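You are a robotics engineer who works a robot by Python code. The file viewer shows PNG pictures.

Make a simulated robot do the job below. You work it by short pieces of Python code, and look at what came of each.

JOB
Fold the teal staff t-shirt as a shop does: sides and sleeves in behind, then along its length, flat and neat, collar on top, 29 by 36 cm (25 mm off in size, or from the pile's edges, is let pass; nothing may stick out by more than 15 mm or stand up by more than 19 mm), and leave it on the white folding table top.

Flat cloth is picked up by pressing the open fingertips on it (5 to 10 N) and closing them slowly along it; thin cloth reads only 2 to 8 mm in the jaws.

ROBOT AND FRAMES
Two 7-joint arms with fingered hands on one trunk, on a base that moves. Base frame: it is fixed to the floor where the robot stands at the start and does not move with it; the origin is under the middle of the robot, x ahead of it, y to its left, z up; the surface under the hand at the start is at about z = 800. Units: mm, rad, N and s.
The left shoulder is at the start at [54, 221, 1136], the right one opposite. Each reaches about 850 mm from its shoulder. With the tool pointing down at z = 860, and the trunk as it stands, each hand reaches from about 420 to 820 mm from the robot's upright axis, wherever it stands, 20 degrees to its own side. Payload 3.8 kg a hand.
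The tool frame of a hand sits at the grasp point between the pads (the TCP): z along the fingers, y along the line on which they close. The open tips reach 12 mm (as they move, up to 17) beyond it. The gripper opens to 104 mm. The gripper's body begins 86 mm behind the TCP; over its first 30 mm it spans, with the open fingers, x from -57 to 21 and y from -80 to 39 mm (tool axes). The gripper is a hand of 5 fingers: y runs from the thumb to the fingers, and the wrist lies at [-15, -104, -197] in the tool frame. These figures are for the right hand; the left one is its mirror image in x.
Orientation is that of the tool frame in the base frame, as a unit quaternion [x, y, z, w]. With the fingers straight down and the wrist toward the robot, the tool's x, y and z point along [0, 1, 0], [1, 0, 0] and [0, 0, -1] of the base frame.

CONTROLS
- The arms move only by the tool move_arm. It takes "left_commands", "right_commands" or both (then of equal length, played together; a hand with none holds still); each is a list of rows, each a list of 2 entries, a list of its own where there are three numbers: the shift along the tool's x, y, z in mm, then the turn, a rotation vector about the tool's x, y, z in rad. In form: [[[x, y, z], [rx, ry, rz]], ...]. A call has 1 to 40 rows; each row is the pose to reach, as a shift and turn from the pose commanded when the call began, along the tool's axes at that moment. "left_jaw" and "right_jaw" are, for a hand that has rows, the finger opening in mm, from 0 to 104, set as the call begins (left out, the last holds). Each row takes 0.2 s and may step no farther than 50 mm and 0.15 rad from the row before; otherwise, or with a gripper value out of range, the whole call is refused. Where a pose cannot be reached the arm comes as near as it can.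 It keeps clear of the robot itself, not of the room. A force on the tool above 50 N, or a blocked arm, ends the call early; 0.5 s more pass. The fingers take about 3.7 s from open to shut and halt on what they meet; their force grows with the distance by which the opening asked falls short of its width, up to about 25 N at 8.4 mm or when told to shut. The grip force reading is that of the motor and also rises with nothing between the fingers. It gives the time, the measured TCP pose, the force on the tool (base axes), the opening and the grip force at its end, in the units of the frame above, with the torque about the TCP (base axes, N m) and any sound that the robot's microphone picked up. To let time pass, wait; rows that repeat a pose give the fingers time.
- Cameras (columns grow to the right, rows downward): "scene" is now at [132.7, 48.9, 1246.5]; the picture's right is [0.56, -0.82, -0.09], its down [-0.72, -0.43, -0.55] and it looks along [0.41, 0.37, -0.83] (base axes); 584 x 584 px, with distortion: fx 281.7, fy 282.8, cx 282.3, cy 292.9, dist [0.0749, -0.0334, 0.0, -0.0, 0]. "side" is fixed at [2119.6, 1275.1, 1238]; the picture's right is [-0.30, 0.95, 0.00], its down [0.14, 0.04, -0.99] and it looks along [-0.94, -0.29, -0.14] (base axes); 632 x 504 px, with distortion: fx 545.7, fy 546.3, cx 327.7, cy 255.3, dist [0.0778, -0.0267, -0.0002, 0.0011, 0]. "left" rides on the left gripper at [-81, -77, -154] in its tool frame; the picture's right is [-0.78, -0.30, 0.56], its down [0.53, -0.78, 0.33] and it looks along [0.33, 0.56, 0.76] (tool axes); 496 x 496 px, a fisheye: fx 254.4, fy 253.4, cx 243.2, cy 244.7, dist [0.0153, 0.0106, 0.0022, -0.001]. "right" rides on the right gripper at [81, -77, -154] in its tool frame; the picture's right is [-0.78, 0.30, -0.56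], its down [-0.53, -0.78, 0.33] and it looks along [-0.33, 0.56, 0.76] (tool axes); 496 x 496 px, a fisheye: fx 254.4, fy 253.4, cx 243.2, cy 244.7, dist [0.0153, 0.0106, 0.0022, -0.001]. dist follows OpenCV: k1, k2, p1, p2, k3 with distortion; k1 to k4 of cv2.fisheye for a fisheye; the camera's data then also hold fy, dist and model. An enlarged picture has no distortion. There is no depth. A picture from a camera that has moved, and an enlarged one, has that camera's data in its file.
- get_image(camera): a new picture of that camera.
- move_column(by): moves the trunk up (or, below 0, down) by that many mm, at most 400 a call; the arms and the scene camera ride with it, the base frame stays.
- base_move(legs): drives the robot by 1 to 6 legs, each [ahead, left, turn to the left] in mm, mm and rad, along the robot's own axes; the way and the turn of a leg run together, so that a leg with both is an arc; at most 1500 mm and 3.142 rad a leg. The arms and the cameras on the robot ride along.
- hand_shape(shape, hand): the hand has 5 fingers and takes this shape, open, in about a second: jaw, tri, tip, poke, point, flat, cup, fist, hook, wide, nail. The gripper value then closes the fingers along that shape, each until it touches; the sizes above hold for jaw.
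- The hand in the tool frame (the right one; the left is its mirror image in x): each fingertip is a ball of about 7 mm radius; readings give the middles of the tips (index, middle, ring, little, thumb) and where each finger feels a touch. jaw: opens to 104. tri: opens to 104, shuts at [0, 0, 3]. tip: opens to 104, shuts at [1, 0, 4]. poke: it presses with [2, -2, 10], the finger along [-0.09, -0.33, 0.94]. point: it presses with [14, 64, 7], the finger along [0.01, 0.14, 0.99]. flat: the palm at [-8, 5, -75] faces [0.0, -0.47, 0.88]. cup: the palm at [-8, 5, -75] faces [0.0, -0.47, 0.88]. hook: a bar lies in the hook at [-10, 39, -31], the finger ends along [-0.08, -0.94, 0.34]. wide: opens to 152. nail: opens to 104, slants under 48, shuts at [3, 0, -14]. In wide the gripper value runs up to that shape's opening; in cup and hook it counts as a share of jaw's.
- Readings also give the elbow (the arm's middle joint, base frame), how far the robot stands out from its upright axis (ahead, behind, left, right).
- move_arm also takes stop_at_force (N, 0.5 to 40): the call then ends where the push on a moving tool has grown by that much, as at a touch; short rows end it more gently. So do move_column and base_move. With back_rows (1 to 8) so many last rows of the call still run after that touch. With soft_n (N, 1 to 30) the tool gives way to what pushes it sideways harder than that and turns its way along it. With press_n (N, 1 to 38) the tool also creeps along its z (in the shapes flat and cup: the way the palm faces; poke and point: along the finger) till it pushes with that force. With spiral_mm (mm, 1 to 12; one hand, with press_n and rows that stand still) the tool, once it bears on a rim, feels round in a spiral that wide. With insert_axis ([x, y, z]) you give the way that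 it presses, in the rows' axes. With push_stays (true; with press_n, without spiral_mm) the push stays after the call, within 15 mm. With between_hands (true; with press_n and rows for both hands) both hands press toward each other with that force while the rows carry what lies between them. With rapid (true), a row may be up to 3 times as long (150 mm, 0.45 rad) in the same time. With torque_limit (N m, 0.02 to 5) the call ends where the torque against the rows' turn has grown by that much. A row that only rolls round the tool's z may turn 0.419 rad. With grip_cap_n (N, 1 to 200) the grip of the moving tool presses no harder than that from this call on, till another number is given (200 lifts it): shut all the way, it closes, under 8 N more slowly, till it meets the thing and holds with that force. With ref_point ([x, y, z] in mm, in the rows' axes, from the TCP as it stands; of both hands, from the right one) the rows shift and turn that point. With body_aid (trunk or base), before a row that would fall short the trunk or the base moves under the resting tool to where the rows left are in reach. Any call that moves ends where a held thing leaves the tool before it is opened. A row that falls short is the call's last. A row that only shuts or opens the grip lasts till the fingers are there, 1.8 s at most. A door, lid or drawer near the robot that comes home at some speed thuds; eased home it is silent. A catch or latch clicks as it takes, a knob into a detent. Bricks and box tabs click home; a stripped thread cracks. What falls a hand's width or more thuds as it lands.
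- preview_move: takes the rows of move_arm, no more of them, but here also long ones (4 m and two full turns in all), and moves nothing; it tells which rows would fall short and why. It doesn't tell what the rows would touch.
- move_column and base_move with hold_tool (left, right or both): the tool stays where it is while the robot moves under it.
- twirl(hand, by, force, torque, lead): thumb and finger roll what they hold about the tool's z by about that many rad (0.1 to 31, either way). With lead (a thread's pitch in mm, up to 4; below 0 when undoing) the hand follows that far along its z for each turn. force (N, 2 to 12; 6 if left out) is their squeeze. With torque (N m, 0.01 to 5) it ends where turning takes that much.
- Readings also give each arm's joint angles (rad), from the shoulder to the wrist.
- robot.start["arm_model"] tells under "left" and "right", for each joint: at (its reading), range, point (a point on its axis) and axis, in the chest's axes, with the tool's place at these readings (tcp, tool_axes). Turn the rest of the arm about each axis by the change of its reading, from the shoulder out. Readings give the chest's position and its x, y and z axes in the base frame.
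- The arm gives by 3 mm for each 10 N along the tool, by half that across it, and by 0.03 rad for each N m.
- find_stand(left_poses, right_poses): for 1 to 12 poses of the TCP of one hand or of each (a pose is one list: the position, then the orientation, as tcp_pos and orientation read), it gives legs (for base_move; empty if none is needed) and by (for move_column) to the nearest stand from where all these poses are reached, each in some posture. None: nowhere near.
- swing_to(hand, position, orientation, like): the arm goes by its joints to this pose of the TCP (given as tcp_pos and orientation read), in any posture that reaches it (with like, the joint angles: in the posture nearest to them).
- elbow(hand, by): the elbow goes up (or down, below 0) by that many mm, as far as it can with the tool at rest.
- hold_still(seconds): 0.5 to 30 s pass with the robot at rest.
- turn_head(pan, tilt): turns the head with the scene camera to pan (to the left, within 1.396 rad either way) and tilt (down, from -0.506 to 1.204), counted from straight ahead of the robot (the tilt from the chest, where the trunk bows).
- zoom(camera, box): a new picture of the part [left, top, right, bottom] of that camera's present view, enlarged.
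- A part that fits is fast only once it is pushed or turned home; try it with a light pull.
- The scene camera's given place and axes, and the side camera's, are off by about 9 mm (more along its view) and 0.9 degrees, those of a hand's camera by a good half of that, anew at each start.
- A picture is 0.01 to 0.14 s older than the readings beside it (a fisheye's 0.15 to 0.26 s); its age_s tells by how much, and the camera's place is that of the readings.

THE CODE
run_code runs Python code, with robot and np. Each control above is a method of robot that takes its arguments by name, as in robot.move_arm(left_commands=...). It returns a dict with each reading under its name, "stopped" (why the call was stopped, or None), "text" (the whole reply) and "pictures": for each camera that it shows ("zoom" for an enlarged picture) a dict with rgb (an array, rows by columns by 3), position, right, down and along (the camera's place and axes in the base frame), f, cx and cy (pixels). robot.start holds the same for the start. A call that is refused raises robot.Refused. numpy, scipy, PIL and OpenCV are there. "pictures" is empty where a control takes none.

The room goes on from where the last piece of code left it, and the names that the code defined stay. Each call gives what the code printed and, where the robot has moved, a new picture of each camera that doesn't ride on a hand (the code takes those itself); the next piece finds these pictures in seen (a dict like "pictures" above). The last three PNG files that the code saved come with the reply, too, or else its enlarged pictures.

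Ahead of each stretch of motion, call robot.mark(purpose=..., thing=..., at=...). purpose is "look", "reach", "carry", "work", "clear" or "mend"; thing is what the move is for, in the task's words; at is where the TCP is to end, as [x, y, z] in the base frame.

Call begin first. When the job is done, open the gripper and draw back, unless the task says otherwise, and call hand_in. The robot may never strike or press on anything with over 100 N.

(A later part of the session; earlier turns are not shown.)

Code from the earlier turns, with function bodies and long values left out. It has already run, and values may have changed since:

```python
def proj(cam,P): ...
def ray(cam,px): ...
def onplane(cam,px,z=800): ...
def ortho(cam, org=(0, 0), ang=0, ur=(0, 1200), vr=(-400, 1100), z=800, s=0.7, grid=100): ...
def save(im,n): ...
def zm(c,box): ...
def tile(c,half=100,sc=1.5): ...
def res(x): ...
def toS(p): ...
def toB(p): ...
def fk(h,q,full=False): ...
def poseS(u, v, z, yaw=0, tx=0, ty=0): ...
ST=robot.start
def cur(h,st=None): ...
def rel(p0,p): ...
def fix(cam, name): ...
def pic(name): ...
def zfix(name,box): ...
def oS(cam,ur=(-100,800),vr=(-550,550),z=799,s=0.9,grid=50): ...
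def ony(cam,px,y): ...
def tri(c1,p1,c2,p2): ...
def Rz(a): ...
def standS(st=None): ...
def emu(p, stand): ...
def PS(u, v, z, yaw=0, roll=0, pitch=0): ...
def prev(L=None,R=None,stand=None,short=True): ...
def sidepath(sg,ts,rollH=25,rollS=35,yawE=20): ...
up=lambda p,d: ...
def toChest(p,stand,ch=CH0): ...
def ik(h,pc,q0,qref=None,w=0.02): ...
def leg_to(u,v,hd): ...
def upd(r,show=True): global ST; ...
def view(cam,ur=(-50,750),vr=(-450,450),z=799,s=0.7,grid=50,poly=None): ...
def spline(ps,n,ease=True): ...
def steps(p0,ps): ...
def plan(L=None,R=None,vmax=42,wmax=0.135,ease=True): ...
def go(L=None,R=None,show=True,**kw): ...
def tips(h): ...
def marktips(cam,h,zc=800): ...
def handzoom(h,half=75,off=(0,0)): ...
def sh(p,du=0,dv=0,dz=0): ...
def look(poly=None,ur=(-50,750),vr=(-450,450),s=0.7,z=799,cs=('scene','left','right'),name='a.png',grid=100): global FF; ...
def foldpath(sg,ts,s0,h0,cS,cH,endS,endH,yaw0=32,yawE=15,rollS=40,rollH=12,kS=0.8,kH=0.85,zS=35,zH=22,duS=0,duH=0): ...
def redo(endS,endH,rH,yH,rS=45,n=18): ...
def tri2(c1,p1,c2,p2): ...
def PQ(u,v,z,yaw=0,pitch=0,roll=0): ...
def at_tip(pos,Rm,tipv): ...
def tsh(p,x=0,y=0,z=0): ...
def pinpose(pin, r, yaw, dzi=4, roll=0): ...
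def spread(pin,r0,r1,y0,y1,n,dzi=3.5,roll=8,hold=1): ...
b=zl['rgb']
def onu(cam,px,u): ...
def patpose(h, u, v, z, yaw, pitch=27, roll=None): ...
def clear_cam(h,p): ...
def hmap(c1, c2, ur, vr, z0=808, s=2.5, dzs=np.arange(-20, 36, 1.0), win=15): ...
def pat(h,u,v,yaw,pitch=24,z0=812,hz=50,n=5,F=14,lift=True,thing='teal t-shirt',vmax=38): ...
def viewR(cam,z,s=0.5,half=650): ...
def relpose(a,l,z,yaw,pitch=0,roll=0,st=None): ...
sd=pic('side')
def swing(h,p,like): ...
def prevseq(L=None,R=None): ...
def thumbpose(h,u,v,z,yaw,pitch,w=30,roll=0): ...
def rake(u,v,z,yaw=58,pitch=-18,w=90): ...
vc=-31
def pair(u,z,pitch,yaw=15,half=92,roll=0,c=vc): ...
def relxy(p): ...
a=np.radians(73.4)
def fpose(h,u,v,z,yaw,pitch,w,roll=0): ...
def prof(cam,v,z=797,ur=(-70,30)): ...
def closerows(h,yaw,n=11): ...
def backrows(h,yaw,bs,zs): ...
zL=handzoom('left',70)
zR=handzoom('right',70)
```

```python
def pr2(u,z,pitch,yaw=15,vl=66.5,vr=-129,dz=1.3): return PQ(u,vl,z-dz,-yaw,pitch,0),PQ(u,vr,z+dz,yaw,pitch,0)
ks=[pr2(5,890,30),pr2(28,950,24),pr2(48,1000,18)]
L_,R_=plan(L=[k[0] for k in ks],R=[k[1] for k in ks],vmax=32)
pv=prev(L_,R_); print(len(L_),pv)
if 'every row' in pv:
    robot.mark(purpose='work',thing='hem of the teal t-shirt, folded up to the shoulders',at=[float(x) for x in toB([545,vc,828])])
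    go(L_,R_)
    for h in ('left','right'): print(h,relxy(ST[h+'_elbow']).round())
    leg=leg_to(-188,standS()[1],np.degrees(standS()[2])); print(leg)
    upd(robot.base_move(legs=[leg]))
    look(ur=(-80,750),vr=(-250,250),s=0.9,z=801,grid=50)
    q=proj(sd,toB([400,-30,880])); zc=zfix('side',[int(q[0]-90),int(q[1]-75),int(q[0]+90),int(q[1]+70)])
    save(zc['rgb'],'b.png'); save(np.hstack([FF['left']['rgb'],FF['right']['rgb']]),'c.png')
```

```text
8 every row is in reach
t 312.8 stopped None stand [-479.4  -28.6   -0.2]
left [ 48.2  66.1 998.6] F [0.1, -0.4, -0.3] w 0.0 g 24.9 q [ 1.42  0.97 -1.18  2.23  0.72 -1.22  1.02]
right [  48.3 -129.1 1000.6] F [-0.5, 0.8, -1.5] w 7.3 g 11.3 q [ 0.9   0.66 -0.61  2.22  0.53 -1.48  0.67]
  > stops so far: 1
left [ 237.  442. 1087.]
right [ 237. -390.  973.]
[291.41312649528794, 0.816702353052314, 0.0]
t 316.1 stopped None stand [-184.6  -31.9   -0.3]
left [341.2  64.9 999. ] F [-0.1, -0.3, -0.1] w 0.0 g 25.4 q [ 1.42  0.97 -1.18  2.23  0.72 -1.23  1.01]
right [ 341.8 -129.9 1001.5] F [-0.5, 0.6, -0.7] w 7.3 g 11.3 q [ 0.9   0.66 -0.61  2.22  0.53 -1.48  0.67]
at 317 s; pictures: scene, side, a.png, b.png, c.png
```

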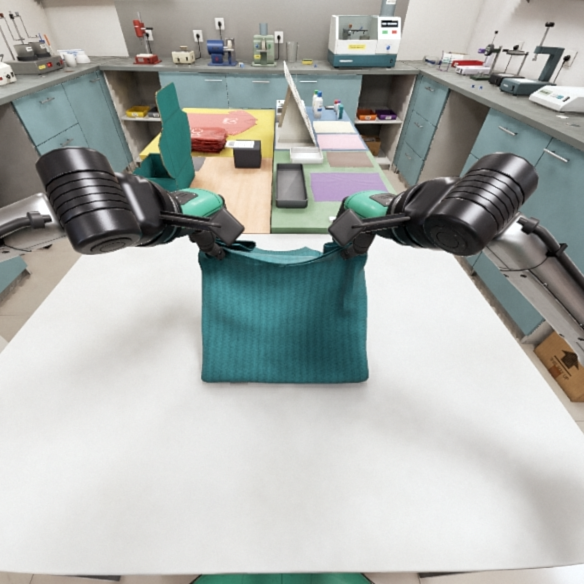

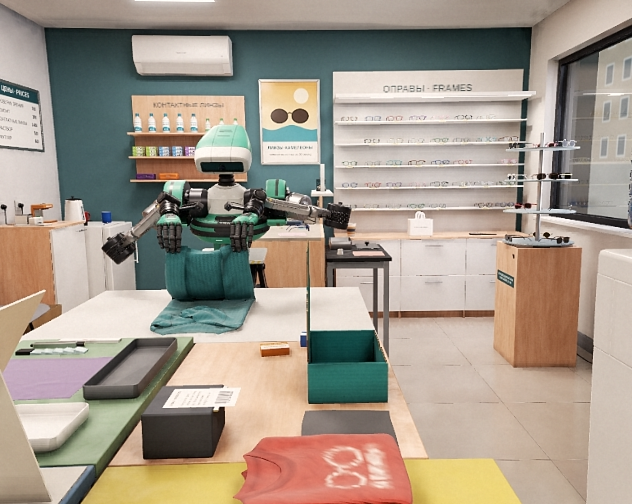

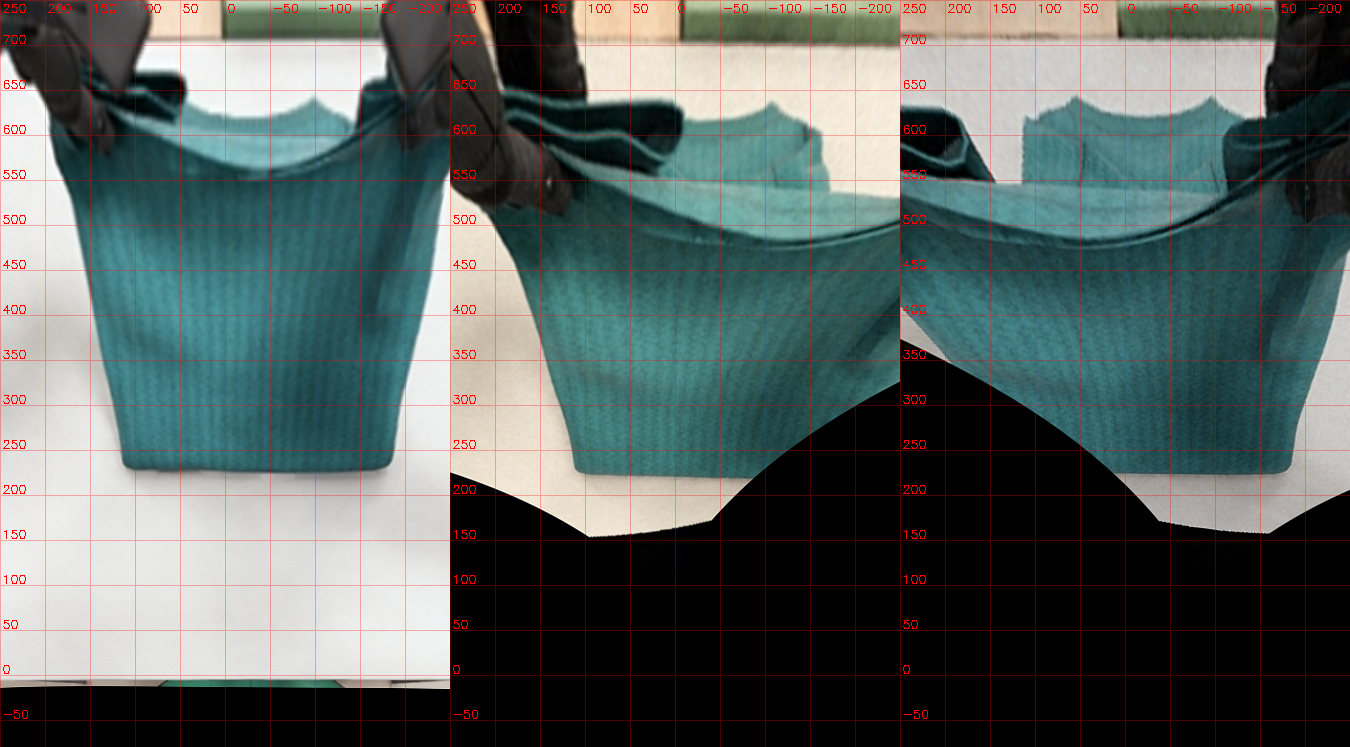

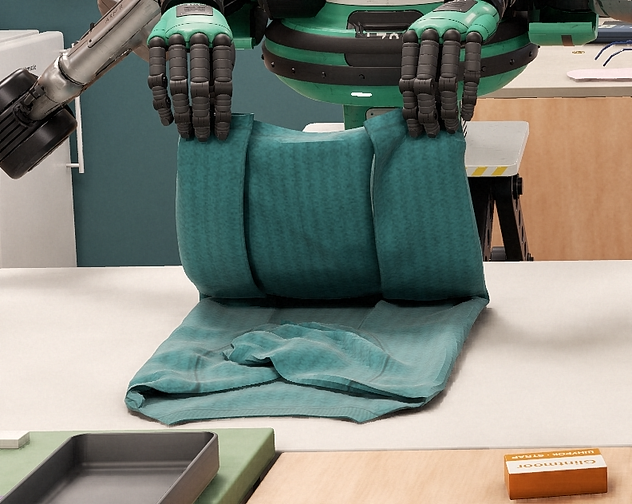

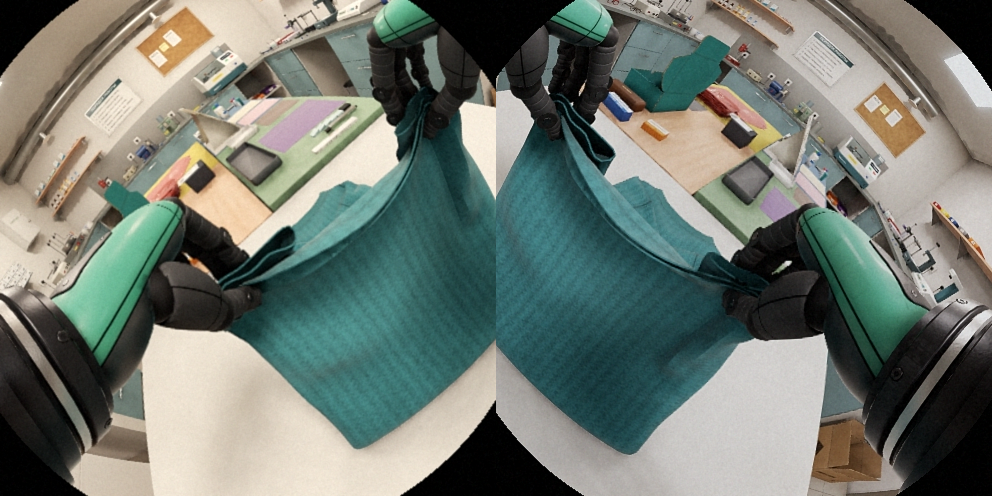

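```python
kw=dict(vl=69,vr=-129.5)
ks=[pr2(395,995,12,**kw),pr2(460,935,6,**kw),pr2(520,872,3,**kw),pr2(556,838,3,**kw)]
L_,R_=plan(L=[k[0] for k in ks],R=[k[1] for k in ks],vmax=30)
pv=prev(L_+[pr2(575,828,8,**kw)[0]],R_+[pr2(575,828,8,**kw)[1]]); print(len(L_),pv)
def elbows(L_,R_):
    s=tuple(standS()); 
    for h,ps in (('left',L_),('right',R_)):
        q=np.array(ST[h+'_joint angles']); zs=[]
        for p in ps:
            q,e,pts=ik(h,toChest(p,s),q); zs.append(pts[3][2])
        print(h,'elbow z',np.round(zs))
elbows(L_,R_)
if 'every row' in pv:
    go(L_+[L_[-1]],R_+[R_[-1]])
    for h in ('left','right'): print(h,relxy(ST[h+'_elbow']).round())
    look(ur=(200,720),vr=(-250,200),s=1.2,z=808,grid=50)
    q=proj(sd,toB([480,-30,830])); zc=zfix('side',[int(q[0]-70),int(q[1]-60),int(q[0]+70),int(q[1]+52)])
    save(zc['rgb'],'b.png'); save(np.hstack([FF['left']['rgb'],FF['right']['rgb']]),'c.png')
```

```text
14 every row is in reach
left elbow z [1090. 1091. 1091. 1092. 1088. 1083. 1078. 1073. 1068. 1065. 1062. 1059. 1057. 1057.]
right elbow z [ 977.  981.  986.  991.  992.  992.  992.  993.  996.  999. 1004. 1009. 1014. 1020.]
t 320.2 stopped None stand [-184.7  -31.8   -0.3]
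left [556.4  69.  836.2] F [-0.4, -0.4, 0.5] w 0.0 g 24.7 q [ 1.41  0.28 -1.25  0.81  1.   -0.85  0.3 ]
right [ 555.7 -130.1  838.7] F [0.1, 0.9, -0.8] w 4.5 g 11.0 q [ 1.24  0.15 -0.75  0.8   0.62 -0.99  0.15]
  > stops so far: 1
left [ 331.  276. 1054.]
right [ 323. -245. 1018.]
at 321 s; pictures: scene, side, a.png, b.png, c.png
```

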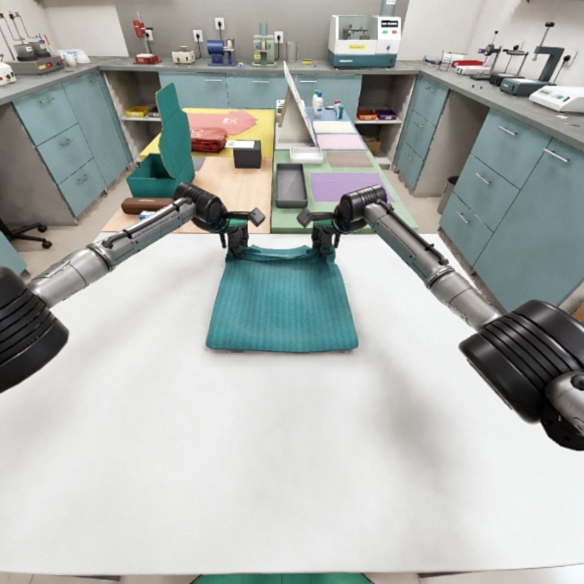

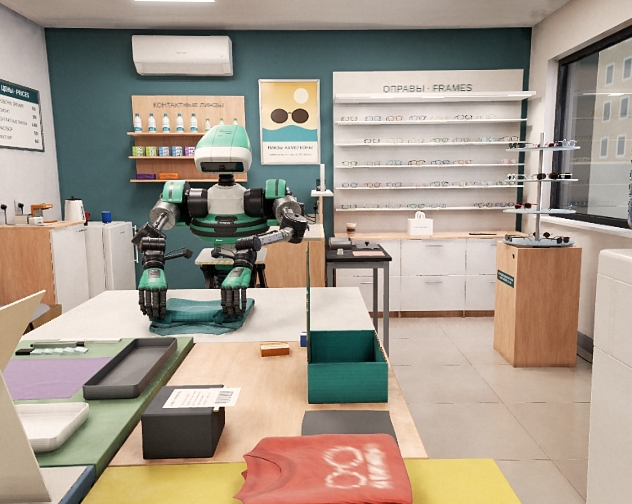

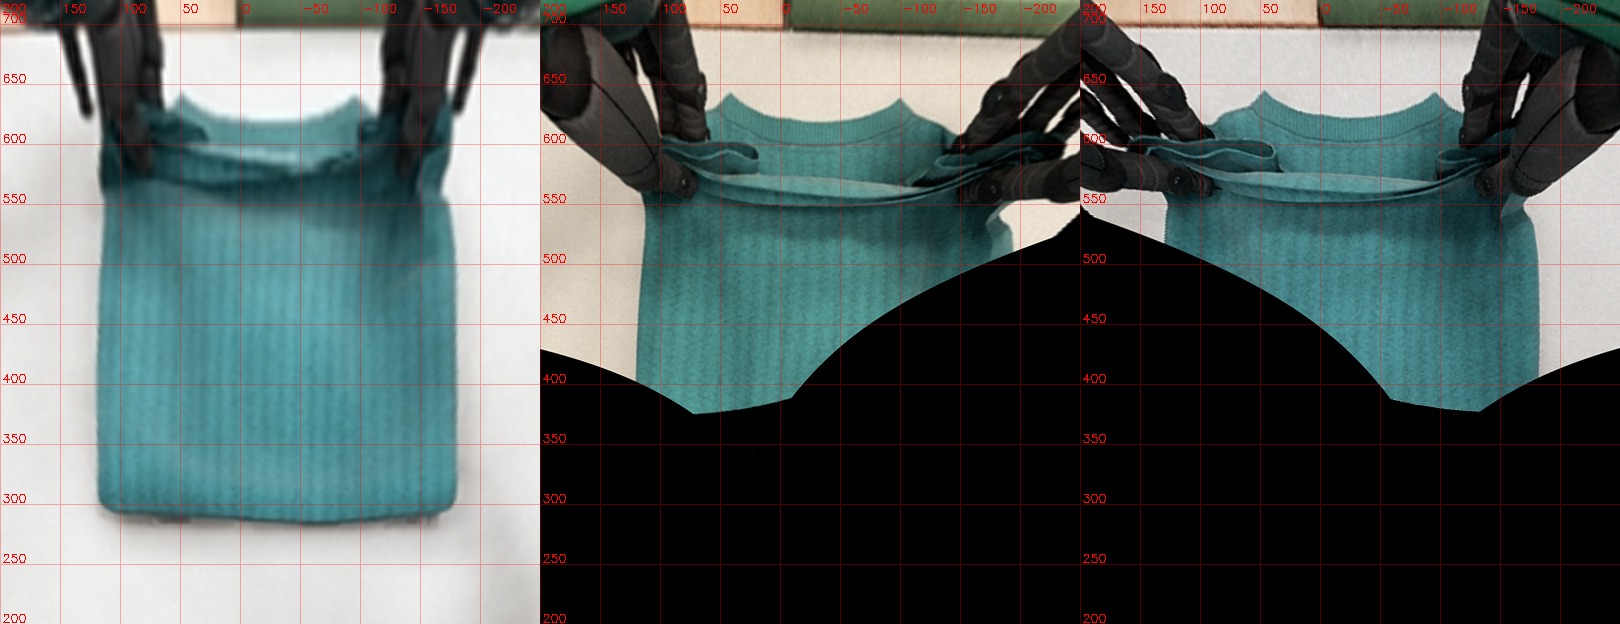

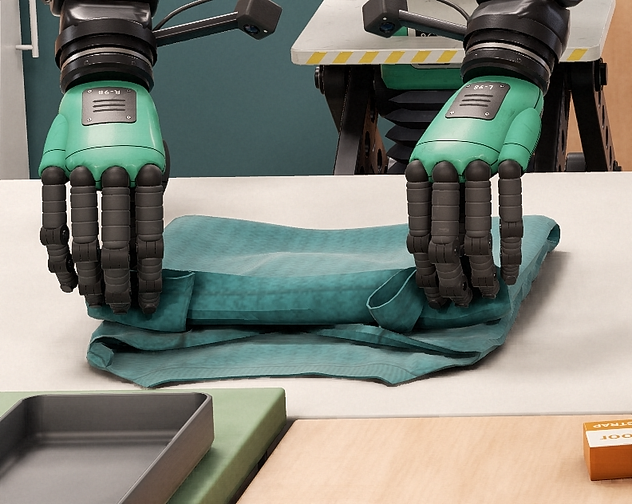

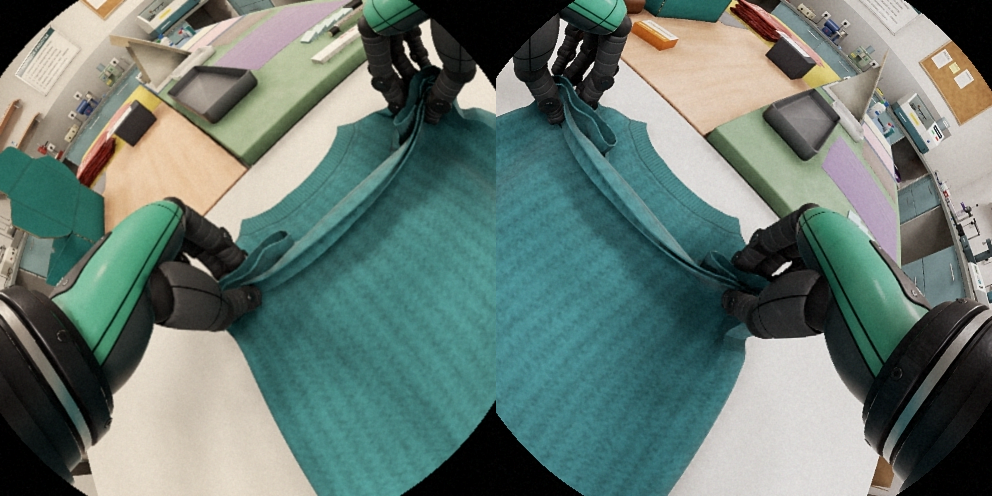

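```python
k1=pr2(568,831,7,**kw)
k2=pr2(583,834,12,vl=65,vr=-125.5)
k3=pr2(610,837,20,vl=66,vr=-126)
k4=pr2(596,885,18,vl=66,vr=-126)
L0=spline([cur('left'),k1[0]],2); R0=spline([cur('right'),k1[1]],2)
L_=spline([k1[0],k2[0]],5,False)+spline([k2[0],k3[0]],3,False)+spline([k3[0],sh(k3[0],1,0,18),k4[0]],3)
R_=spline([k1[1],k2[1]],5,False)+spline([k2[1],k3[1]],3,False)+spline([k3[1],sh(k3[1],1,0,18),k4[1]],3)
pv=prev(L0+L_,R0+R_); print(pv)
if 'every row' in pv:
    go(L0,R0,show=False)
    robot.mark(purpose='clear',thing='hem of the teal t-shirt',at=[float(x) for x in k4[0][0]])
    go(L_+[L_[-1]],R_+[R_[-1]],left_jaw=34,right_jaw=34)
    look(ur=(200,720),vr=(-250,200),s=1.2,z=808,grid=50)
    q=proj(sd,toB([480,-30,830])); zc=zfix('side',[int(q[0]-70),int(q[1]-60),int(q[0]+70),int(q[1]+52)])
    save(zc['rgb'],'b.png'); save(np.hstack([FF['left']['rgb'],FF['right']['rgb']]),'c.png')
```

```text
every row is in reach
  > stops so far: 1
t 325.4 stopped None stand [-184.7  -31.8   -0.3]
left [597.   66.2 883.4] F [0.0, 0.0, -0.1] w 35.7 g 0.0 q [ 1.42  0.33 -1.26  0.88  0.86 -0.63  0.44]
right [ 596.6 -126.1  886.4] F [-0.8, 0.4, -0.3] w 33.9 g 0.1 q [ 1.23  0.18 -0.71  0.86  0.57 -0.77  0.17]
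  > stops so far: 1
at 325 s; pictures: scene, side, a.png, b.png, c.png
```

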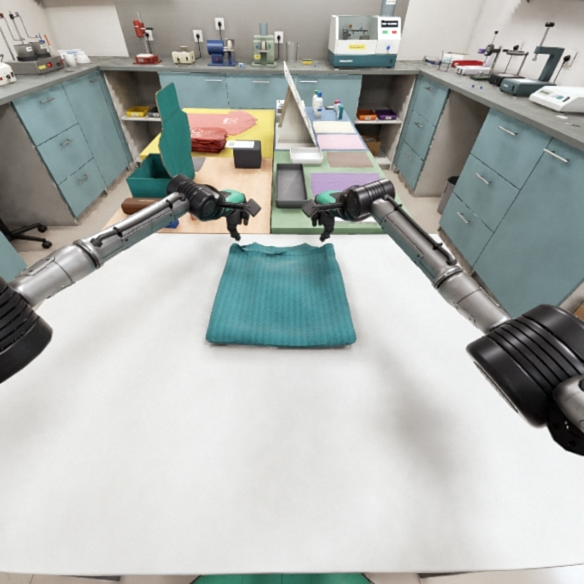

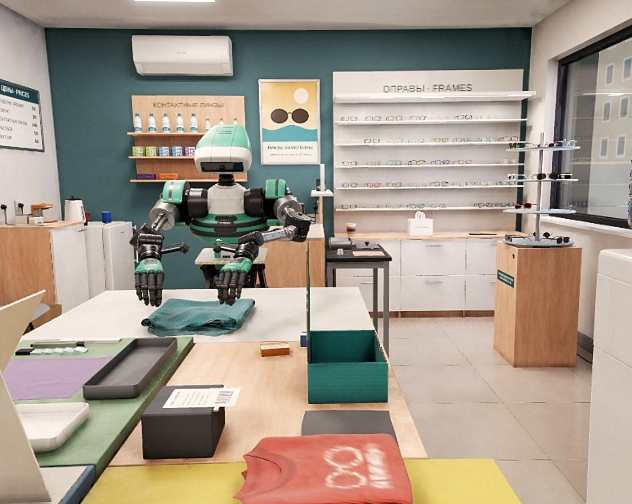

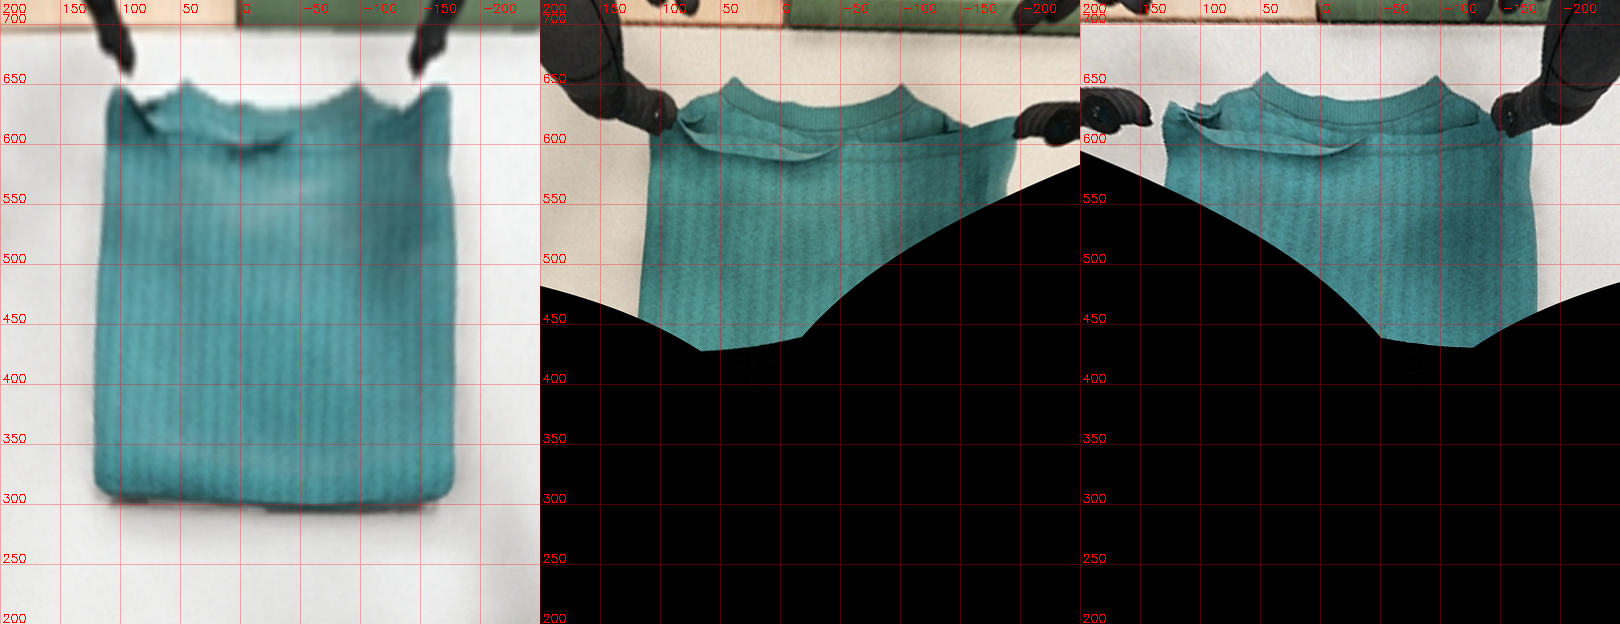

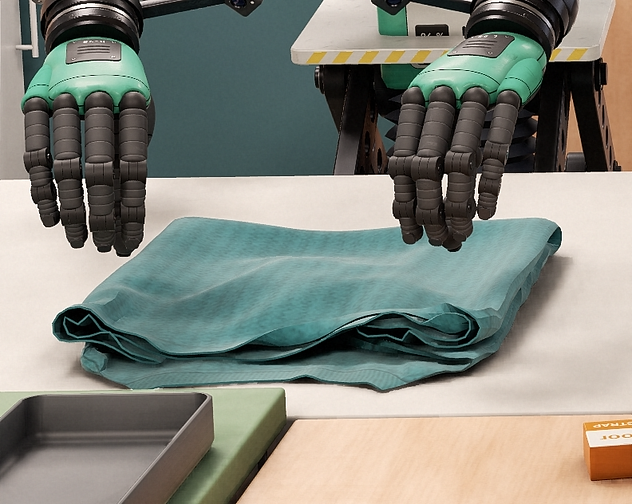

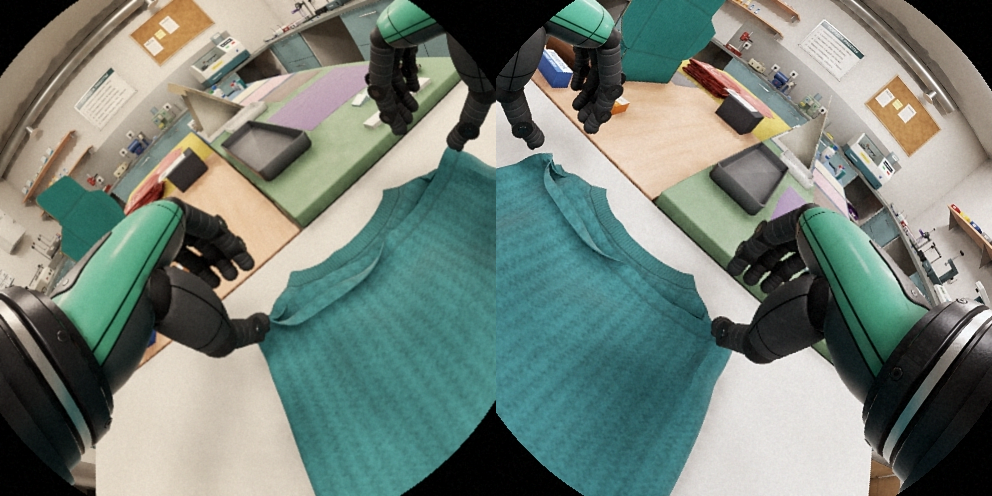

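```python
def pat2(pl,prr,pitch=24,z0=802,hz=60,n=5,F=15,thing='teal t-shirt',vmax=38,lift=True,via=None):
    # pl, prr = (u,v,yaw) of the middle fingertips
    P={}
    for h,(u,v,y),dz in (('left',pl,-2.5),('right',prr,2.5)):
        P[h]=[patpose(h,u,v,z0+dz+hz-8,y,pitch),patpose(h,u,v,z0+dz,y,pitch)]
    L_,R_=plan(L=P['left'],R=P['right'],vmax=vmax,wmax=0.135); pv=prev(L_+[up(L_[-1],-15)],R_+[up(R_[-1],-15)])
    if 'every row' not in pv: print(pv); return False
    elbows([L_[len(L_)//2],L_[-1]],[R_[len(R_)//2],R_[-1]])
    robot.mark(purpose='work',thing=thing,at=[float(x) for x in P['left'][1][0]])
    r=go(L_,R_,show=False)
    if r['stopped']: print(r['stopped']); return False
    r=go([cur('left')]*n,[cur('right')]*n,press_n=F,show=False)
    print('F',r['left_force'],r['right_force'],'tipz',tips('left')[:,2].round(0),tips('right')[:,2].round(0),r['stopped'],'elb',ST['left_elbow'][2],ST['right_elbow'][2])
    if lift:
        a,b=cur('left'),cur('right'); go([up(a,14),up(a,42),up(a,hz+16)],[up(b,14),up(b,42),up(b,hz+16)],show=False)
    return True
a=patpose('left',612,72,798,-12,24); b=patpose('right',612,-143,802,12,24)
print(prev([up(a,55),up(a,-12)],[up(b,55),up(b,-12)]),clear_cam('left',a),clear_cam('right',b))
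elbows([up(a,55),up(a,-12)],[up(b,55),up(b,-12)])
```

```text
Traceback (most recent call last):
  File "code149", line 17, in <module>
    a=patpose('left',612,72,798,-12,24); b=patpose('right',612,-143,802,12,24)
  File "code74", line 6, in patpose
    return at_tip([u,v,z],PQ(0,0,0,yaw,pitch,roll)[1],[10.5*sx,102.2,-14.7])
                          ~~^^^^^^^^^^^^^^^^^^^^^^
  File "code42", line 3, in PQ
    R=RS@Rz(np.radians(yaw))@Rot.from_euler('y',-np.radians(pitch)).as_matrix()@Rot.from_euler('x',-np.radians(roll)).as_matrix()@R0
      ~~~~~~~~~~~~~~~~~~~~~~~~~~~~~~~~~~~~~~~~~~~~~~~~~~~~~~~~~~~~~~~~~~~~~~~~~~~~~~~~~~~~~~~~~~~~~~~~~~~~~~~~~~~~~~~~~~~~~~~~~~~^~~
ValueError: setting an array element with a sequence. The requested array has an inhomogeneous shape after 3 dimensions. The detected shape was (2, 2, 3) + inhomogeneous part.
at 325 s; pictures: none, as the robot has not moved
```

```python
R0=np.array([[0,1,0],[1,0,0],[0,0,-1.]])
print(np.abs(pr2(596,885,18,vl=66,vr=-126)[0][1]-k4[0][1]).max())
a=patpose('left',612,72,798,-12,24); b=patpose('right',612,-143,802,12,24)
print(prev([up(a,55),up(a,-12)],[up(b,55),up(b,-12)]),clear_cam('left',a),clear_cam('right',b))
elbows([up(a,55),up(a,-12)],[up(b,55),up(b,-12)])
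```

```text
0.0
every row is in reach (array([378.,  21., 848.]), array([354., 122., 881.])) (array([378., -92., 852.]), array([ 354., -193.,  885.]))
left elbow z [976. 952.]
right elbow z [921. 911.]
at 325 s; pictures: scene, side
```

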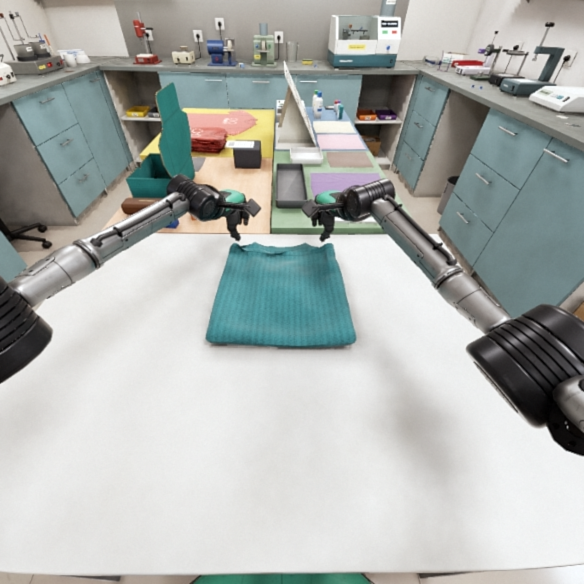

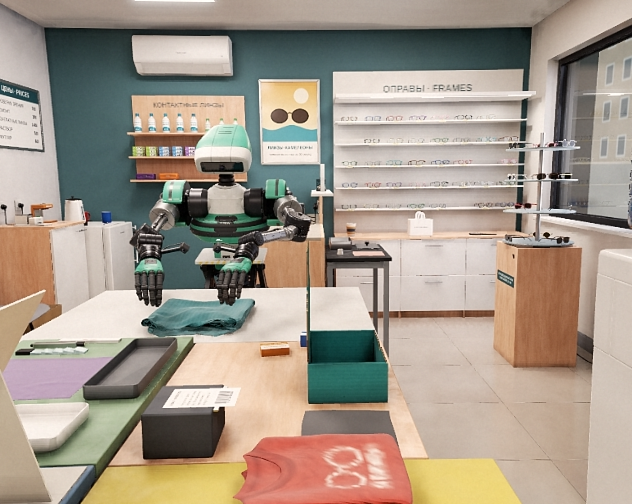

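```python
robot.mark(purpose='work',thing='hem corners of the teal t-shirt',at=[float(x) for x in toB([612,vc,812])])
upd(robot.hand_shape(shape='flat',hand='left'),False); upd(robot.hand_shape(shape='flat',hand='right'),False)
pat2((606,72,-12),(606,-143,12),pitch=18,z0=806,hz=62,thing='hem corners of the teal t-shirt')
look(ur=(200,720),vr=(-250,200),s=1.2,z=808,grid=50)
q=proj(sd,toB([480,-30,830])); zc=zfix('side',[int(q[0]-70),int(q[1]-60),int(q[0]+70),int(q[1]+52)])
save(zc['rgb'],'b.png')
```

```text
left elbow z [1001.  983.]
right elbow z [936. 926.]
  > stops so far: 1
  > left_mean force: [0.61, -0.6, 7.28]
  > right_mean force: [0.55, 1.56, 5.98]
  > stops so far: 1
F [0.2, -0.8, 11.6] [1.4, 2.6, 9.0] tipz [810. 810. 813. 815. 815.] [813. 814. 812. 817. 818.] None elb 983.2 926.1
  > stops so far: 1
at 333 s; pictures: scene, side, a.png, b.png
```

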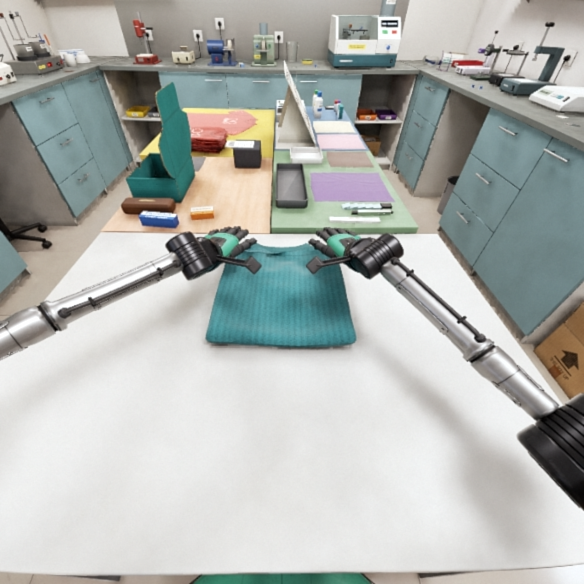

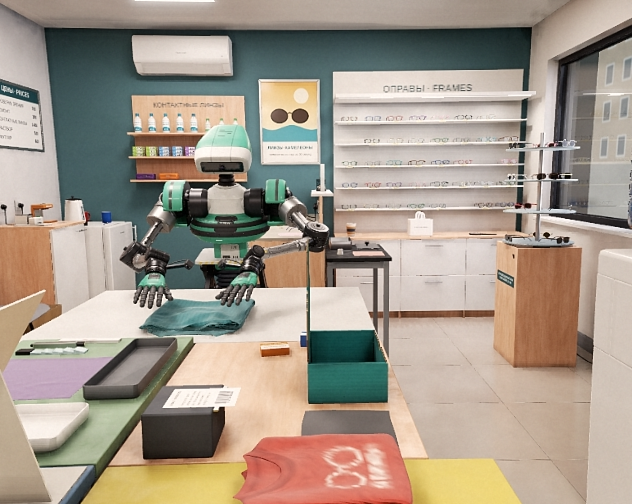

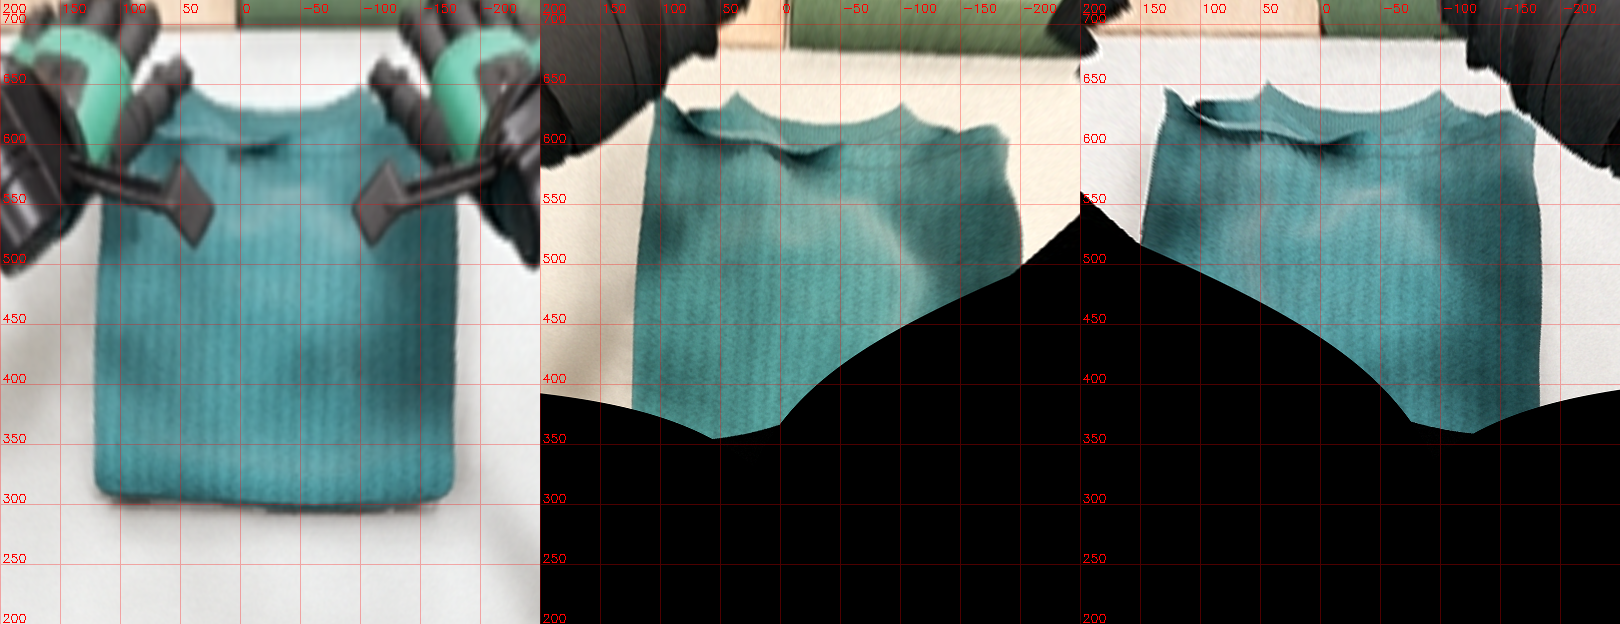

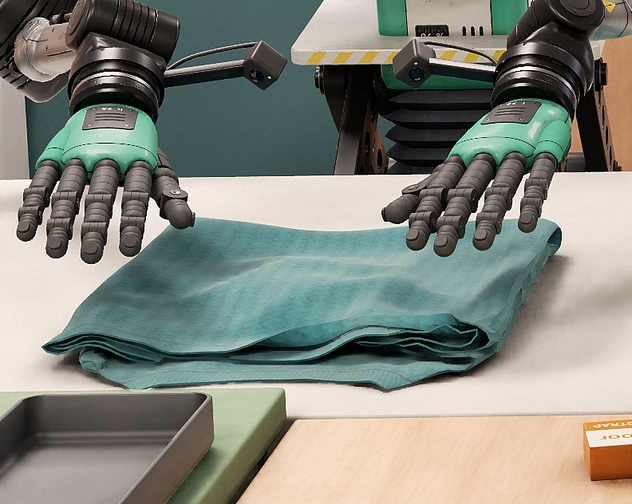

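```python
gl=fpose('left',336,68,850,-12,11,36); gr=fpose('right',334,-126,855,12,11,36)
ml=PQ(440,80,885,-12,14,0); mr=PQ(440,-140,888,12,14,0)
L_,R_=plan(L=[ml],R=[mr],vmax=40)
pv=prev(L_+[gl,up(gl,-42)],R_+[gr,up(gr,-42)]); print(len(L_),pv); elbows(L_+[gl,up(gl,-42)],R_+[gr,up(gr,-42)])
if 'every row' in pv:
    robot.mark(purpose='reach',thing='folded edge of the teal t-shirt',at=[float(x) for x in gl[0]])
    go(L_,R_,show=False)
    upd(robot.hand_shape(shape='jaw',hand='left'),False); upd(robot.hand_shape(shape='jaw',hand='right'),False)
    L_,R_=plan(L=[up(gl,22),gl],R=[up(gr,22),gr],vmax=20)
    go(L_+[L_[-1]]*2,R_+[R_[-1]]*2,left_jaw=36,right_jaw=36)
    print(tips('left').round(1)); print(tips('right').round(1))
    for h in ('left','right'): print(h,relxy(ST[h+'_elbow']).round())
    zL=handzoom('left',80,(10,25)); zR=handzoom('right',80,(-10,25))
    save(np.hstack([marktips(zL,'left',795),marktips(zR,'right',799)]),'a.png')
    save(np.hstack([view(zL,(240,400),(-10,150),804,3,20),view(zR,(240,400),(-210,-50),808,3,20)]),'b.png')
```

```text
4 every row is in reach
left elbow z [1020. 1027. 1035. 1040. 1029. 1014.]
right elbow z [944. 944. 945. 945. 921. 914.]
  > stops so far: 1
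t 340.0 stopped None stand [-184.7  -31.8   -0.3]
left [310.8  70.7 848.5] F [-0.1, 0.0, 0.4] w 36.4 g 0.0 q [ 1.09  0.95 -1.27  2.21  0.4  -1.17  1.14]
right [ 308.6 -129.5  853.7] F [-0.2, 0.8, -0.8] w 36.4 g 0.1 q [ 0.56  0.68 -0.7   2.21  0.29 -1.32  0.73]
  > left_mean force: [0.1, 0.04, 0.19]
  > right_mean force: [0.1, 0.59, -0.81]
  > stops so far: 1
[[334.3  60.  849. ]
 [337.   76.  849. ]
 [340.5  92.4 853.7]
 [343.6 105.8 865.2]
 [286.2  76.1 840.7]]
[[ 332.9 -117.9  854.5]
 [ 336.3 -134.9  854.7]
 [ 338.7 -150.7  858.4]
 [ 342.5 -164.8  870.2]
 [ 283.9 -134.6  846.3]]
left [ 214.  443. 1027.]
right [ 171. -389.  923.]
at 340 s; pictures: scene, side, a.png, b.png
```

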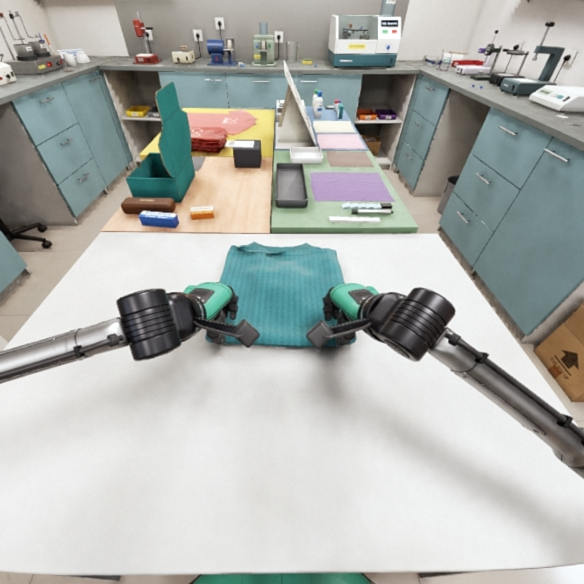

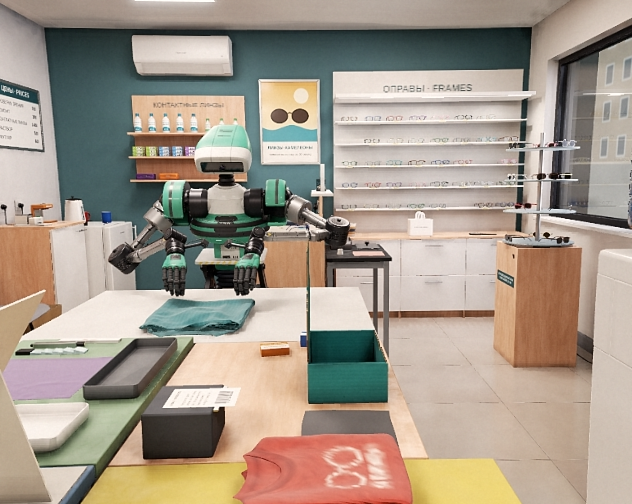

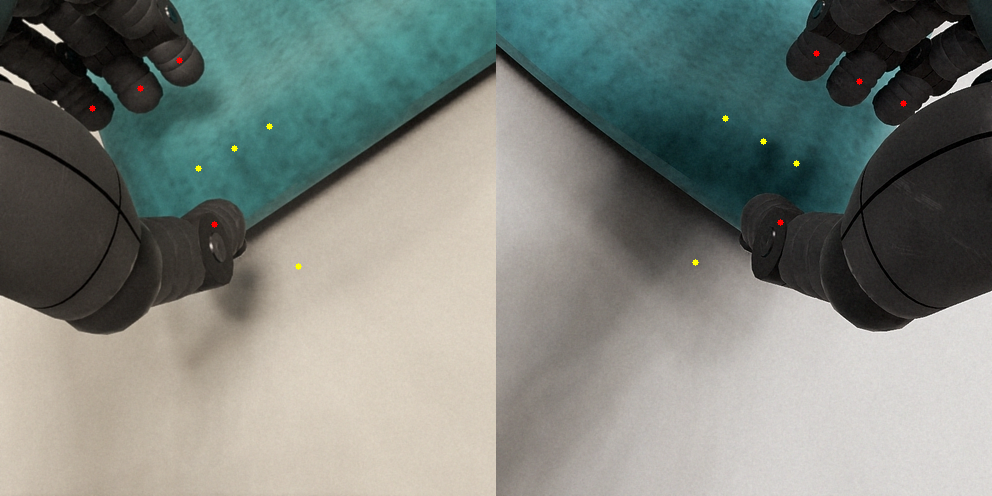

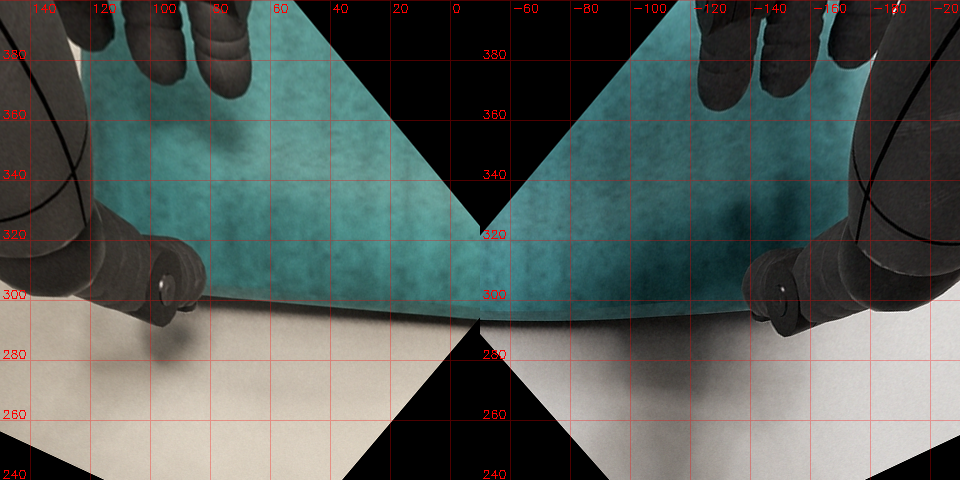

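```python
gl=fpose('left',333,68,811,-12,11,36); gr=fpose('right',330,-126,816,12,11,36)
L_,R_=plan(L=[gl],R=[gr],vmax=16)
r=go(L_,R_,show=False); print(r['stopped'],ST['left_force'],ST['right_force'],ST['right_elbow'][2])
r=go([cur('left')]*3,[cur('right')]*3,press_n=4)
print(tips('left').round(1)); print(tips('right').round(1))
def fwdrows(h,yaw,tot,dz,n):
    p0=cur(h); dd=np.array([np.cos(np.radians(yaw)),np.sin(np.radians(yaw))])
    return [sh(p0,tot*min(1,(i+1)/5.5)*dd[0],tot*min(1,(i+1)/5.5)*dd[1],dz*min(1,(i+1)/5.5)) for i in range(n)]
z0=np.hstack([handzoom('left',60)['rgb'],handzoom('right',60)['rgb']])
robot.mark(purpose='work',thing='folded edge of the teal t-shirt',at=[float(x) for x in toB([322,vc,815])])
go(fwdrows('left',-12,14,2,10),fwdrows('right',12,14,2,10),press_n=4,left_jaw=0,right_jaw=0)
print(tips('left').round(1)); print(tips('right').round(1))
save(np.vstack([z0,np.hstack([handzoom('left',60)['rgb'],handzoom('right',60)['rgb']])]),'a.png')
```

```text
> left_touch: [-, -, -, -, [-4.2, -28.0, 11.8]]
  > right_touch: [-, -, -, -, [4.2, -28.8, 12.1]]
  > stops so far: 1
None [-0.9, 0.0, 5.9] [0.1, 0.2, 4.2] 915.0
t 342.5 stopped None stand [-184.7  -31.8   -0.3]
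left [307.5  70.4 814.3] F [0.4, 0.0, 2.8] w 35.7 g 0.1 q [ 1.02  0.94 -1.3   2.17  0.31 -1.11  1.17]
right [ 304.8 -128.4  818.1] F [-0.1, 0.8, 5.6] w 33.9 g 0.0 q [ 0.5   0.68 -0.73  2.17  0.2  -1.24  0.76]
  > left_mean force: [0.06, 0.22, 4.55]
  > left_touch: [-, -, -, -, [-3.4, -30.2, 12.0]]
  > right_mean force: [-0.09, 0.47, 4.03]
  > right_touch: [-, -, -, -, [4.2, -29.3, 12.0]]
  > stops so far: 1
[[331.1  59.7 815. ]
 [333.7  75.7 814.7]
 [337.2  92.2 819.2]
 [340.4 105.7 830.6]
 [282.7  75.1 806.8]]
[[ 328.5 -117.2  818.3]
 [ 331.9 -134.1  820.7]
 [ 333.8 -150.4  822.4]
 [ 338.2 -163.9  834.9]
 [ 280.2 -132.8  809.4]]
t 345.0 stopped None stand [-184.7  -31.8   -0.3]
left [320.   67.8 816.3] F [-0.3, 0.0, 5.0] w 0.0 g 25.1 q [ 1.03  0.92 -1.29  2.12  0.33 -1.1   1.15]
right [ 318.  -125.7  820.3] F [-1.0, 1.3, 3.6] w 0.0 g 25.7 q [ 0.53  0.65 -0.74  2.12  0.21 -1.24  0.74]
  > left_mean force: [0.09, -0.72, 5.1]
  > right_mean force: [-0.66, 1.68, 4.52]
  > stops so far: 1
[[322.9  60.9 813.9]
 [325.7  75.6 813.4]
 [327.2  95.5 815.6]
 [328.6 109.3 827.9]
 [308.5  67.9 810.8]]
[[ 320.8 -119.2  816.6]
 [ 323.2 -132.3  817.2]
 [ 325.3 -153.   819.6]
 [ 326.8 -167.   832.7]
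 [ 304.2 -126.5  813.7]]
at 347 s; pictures: scene, side, a.png
```

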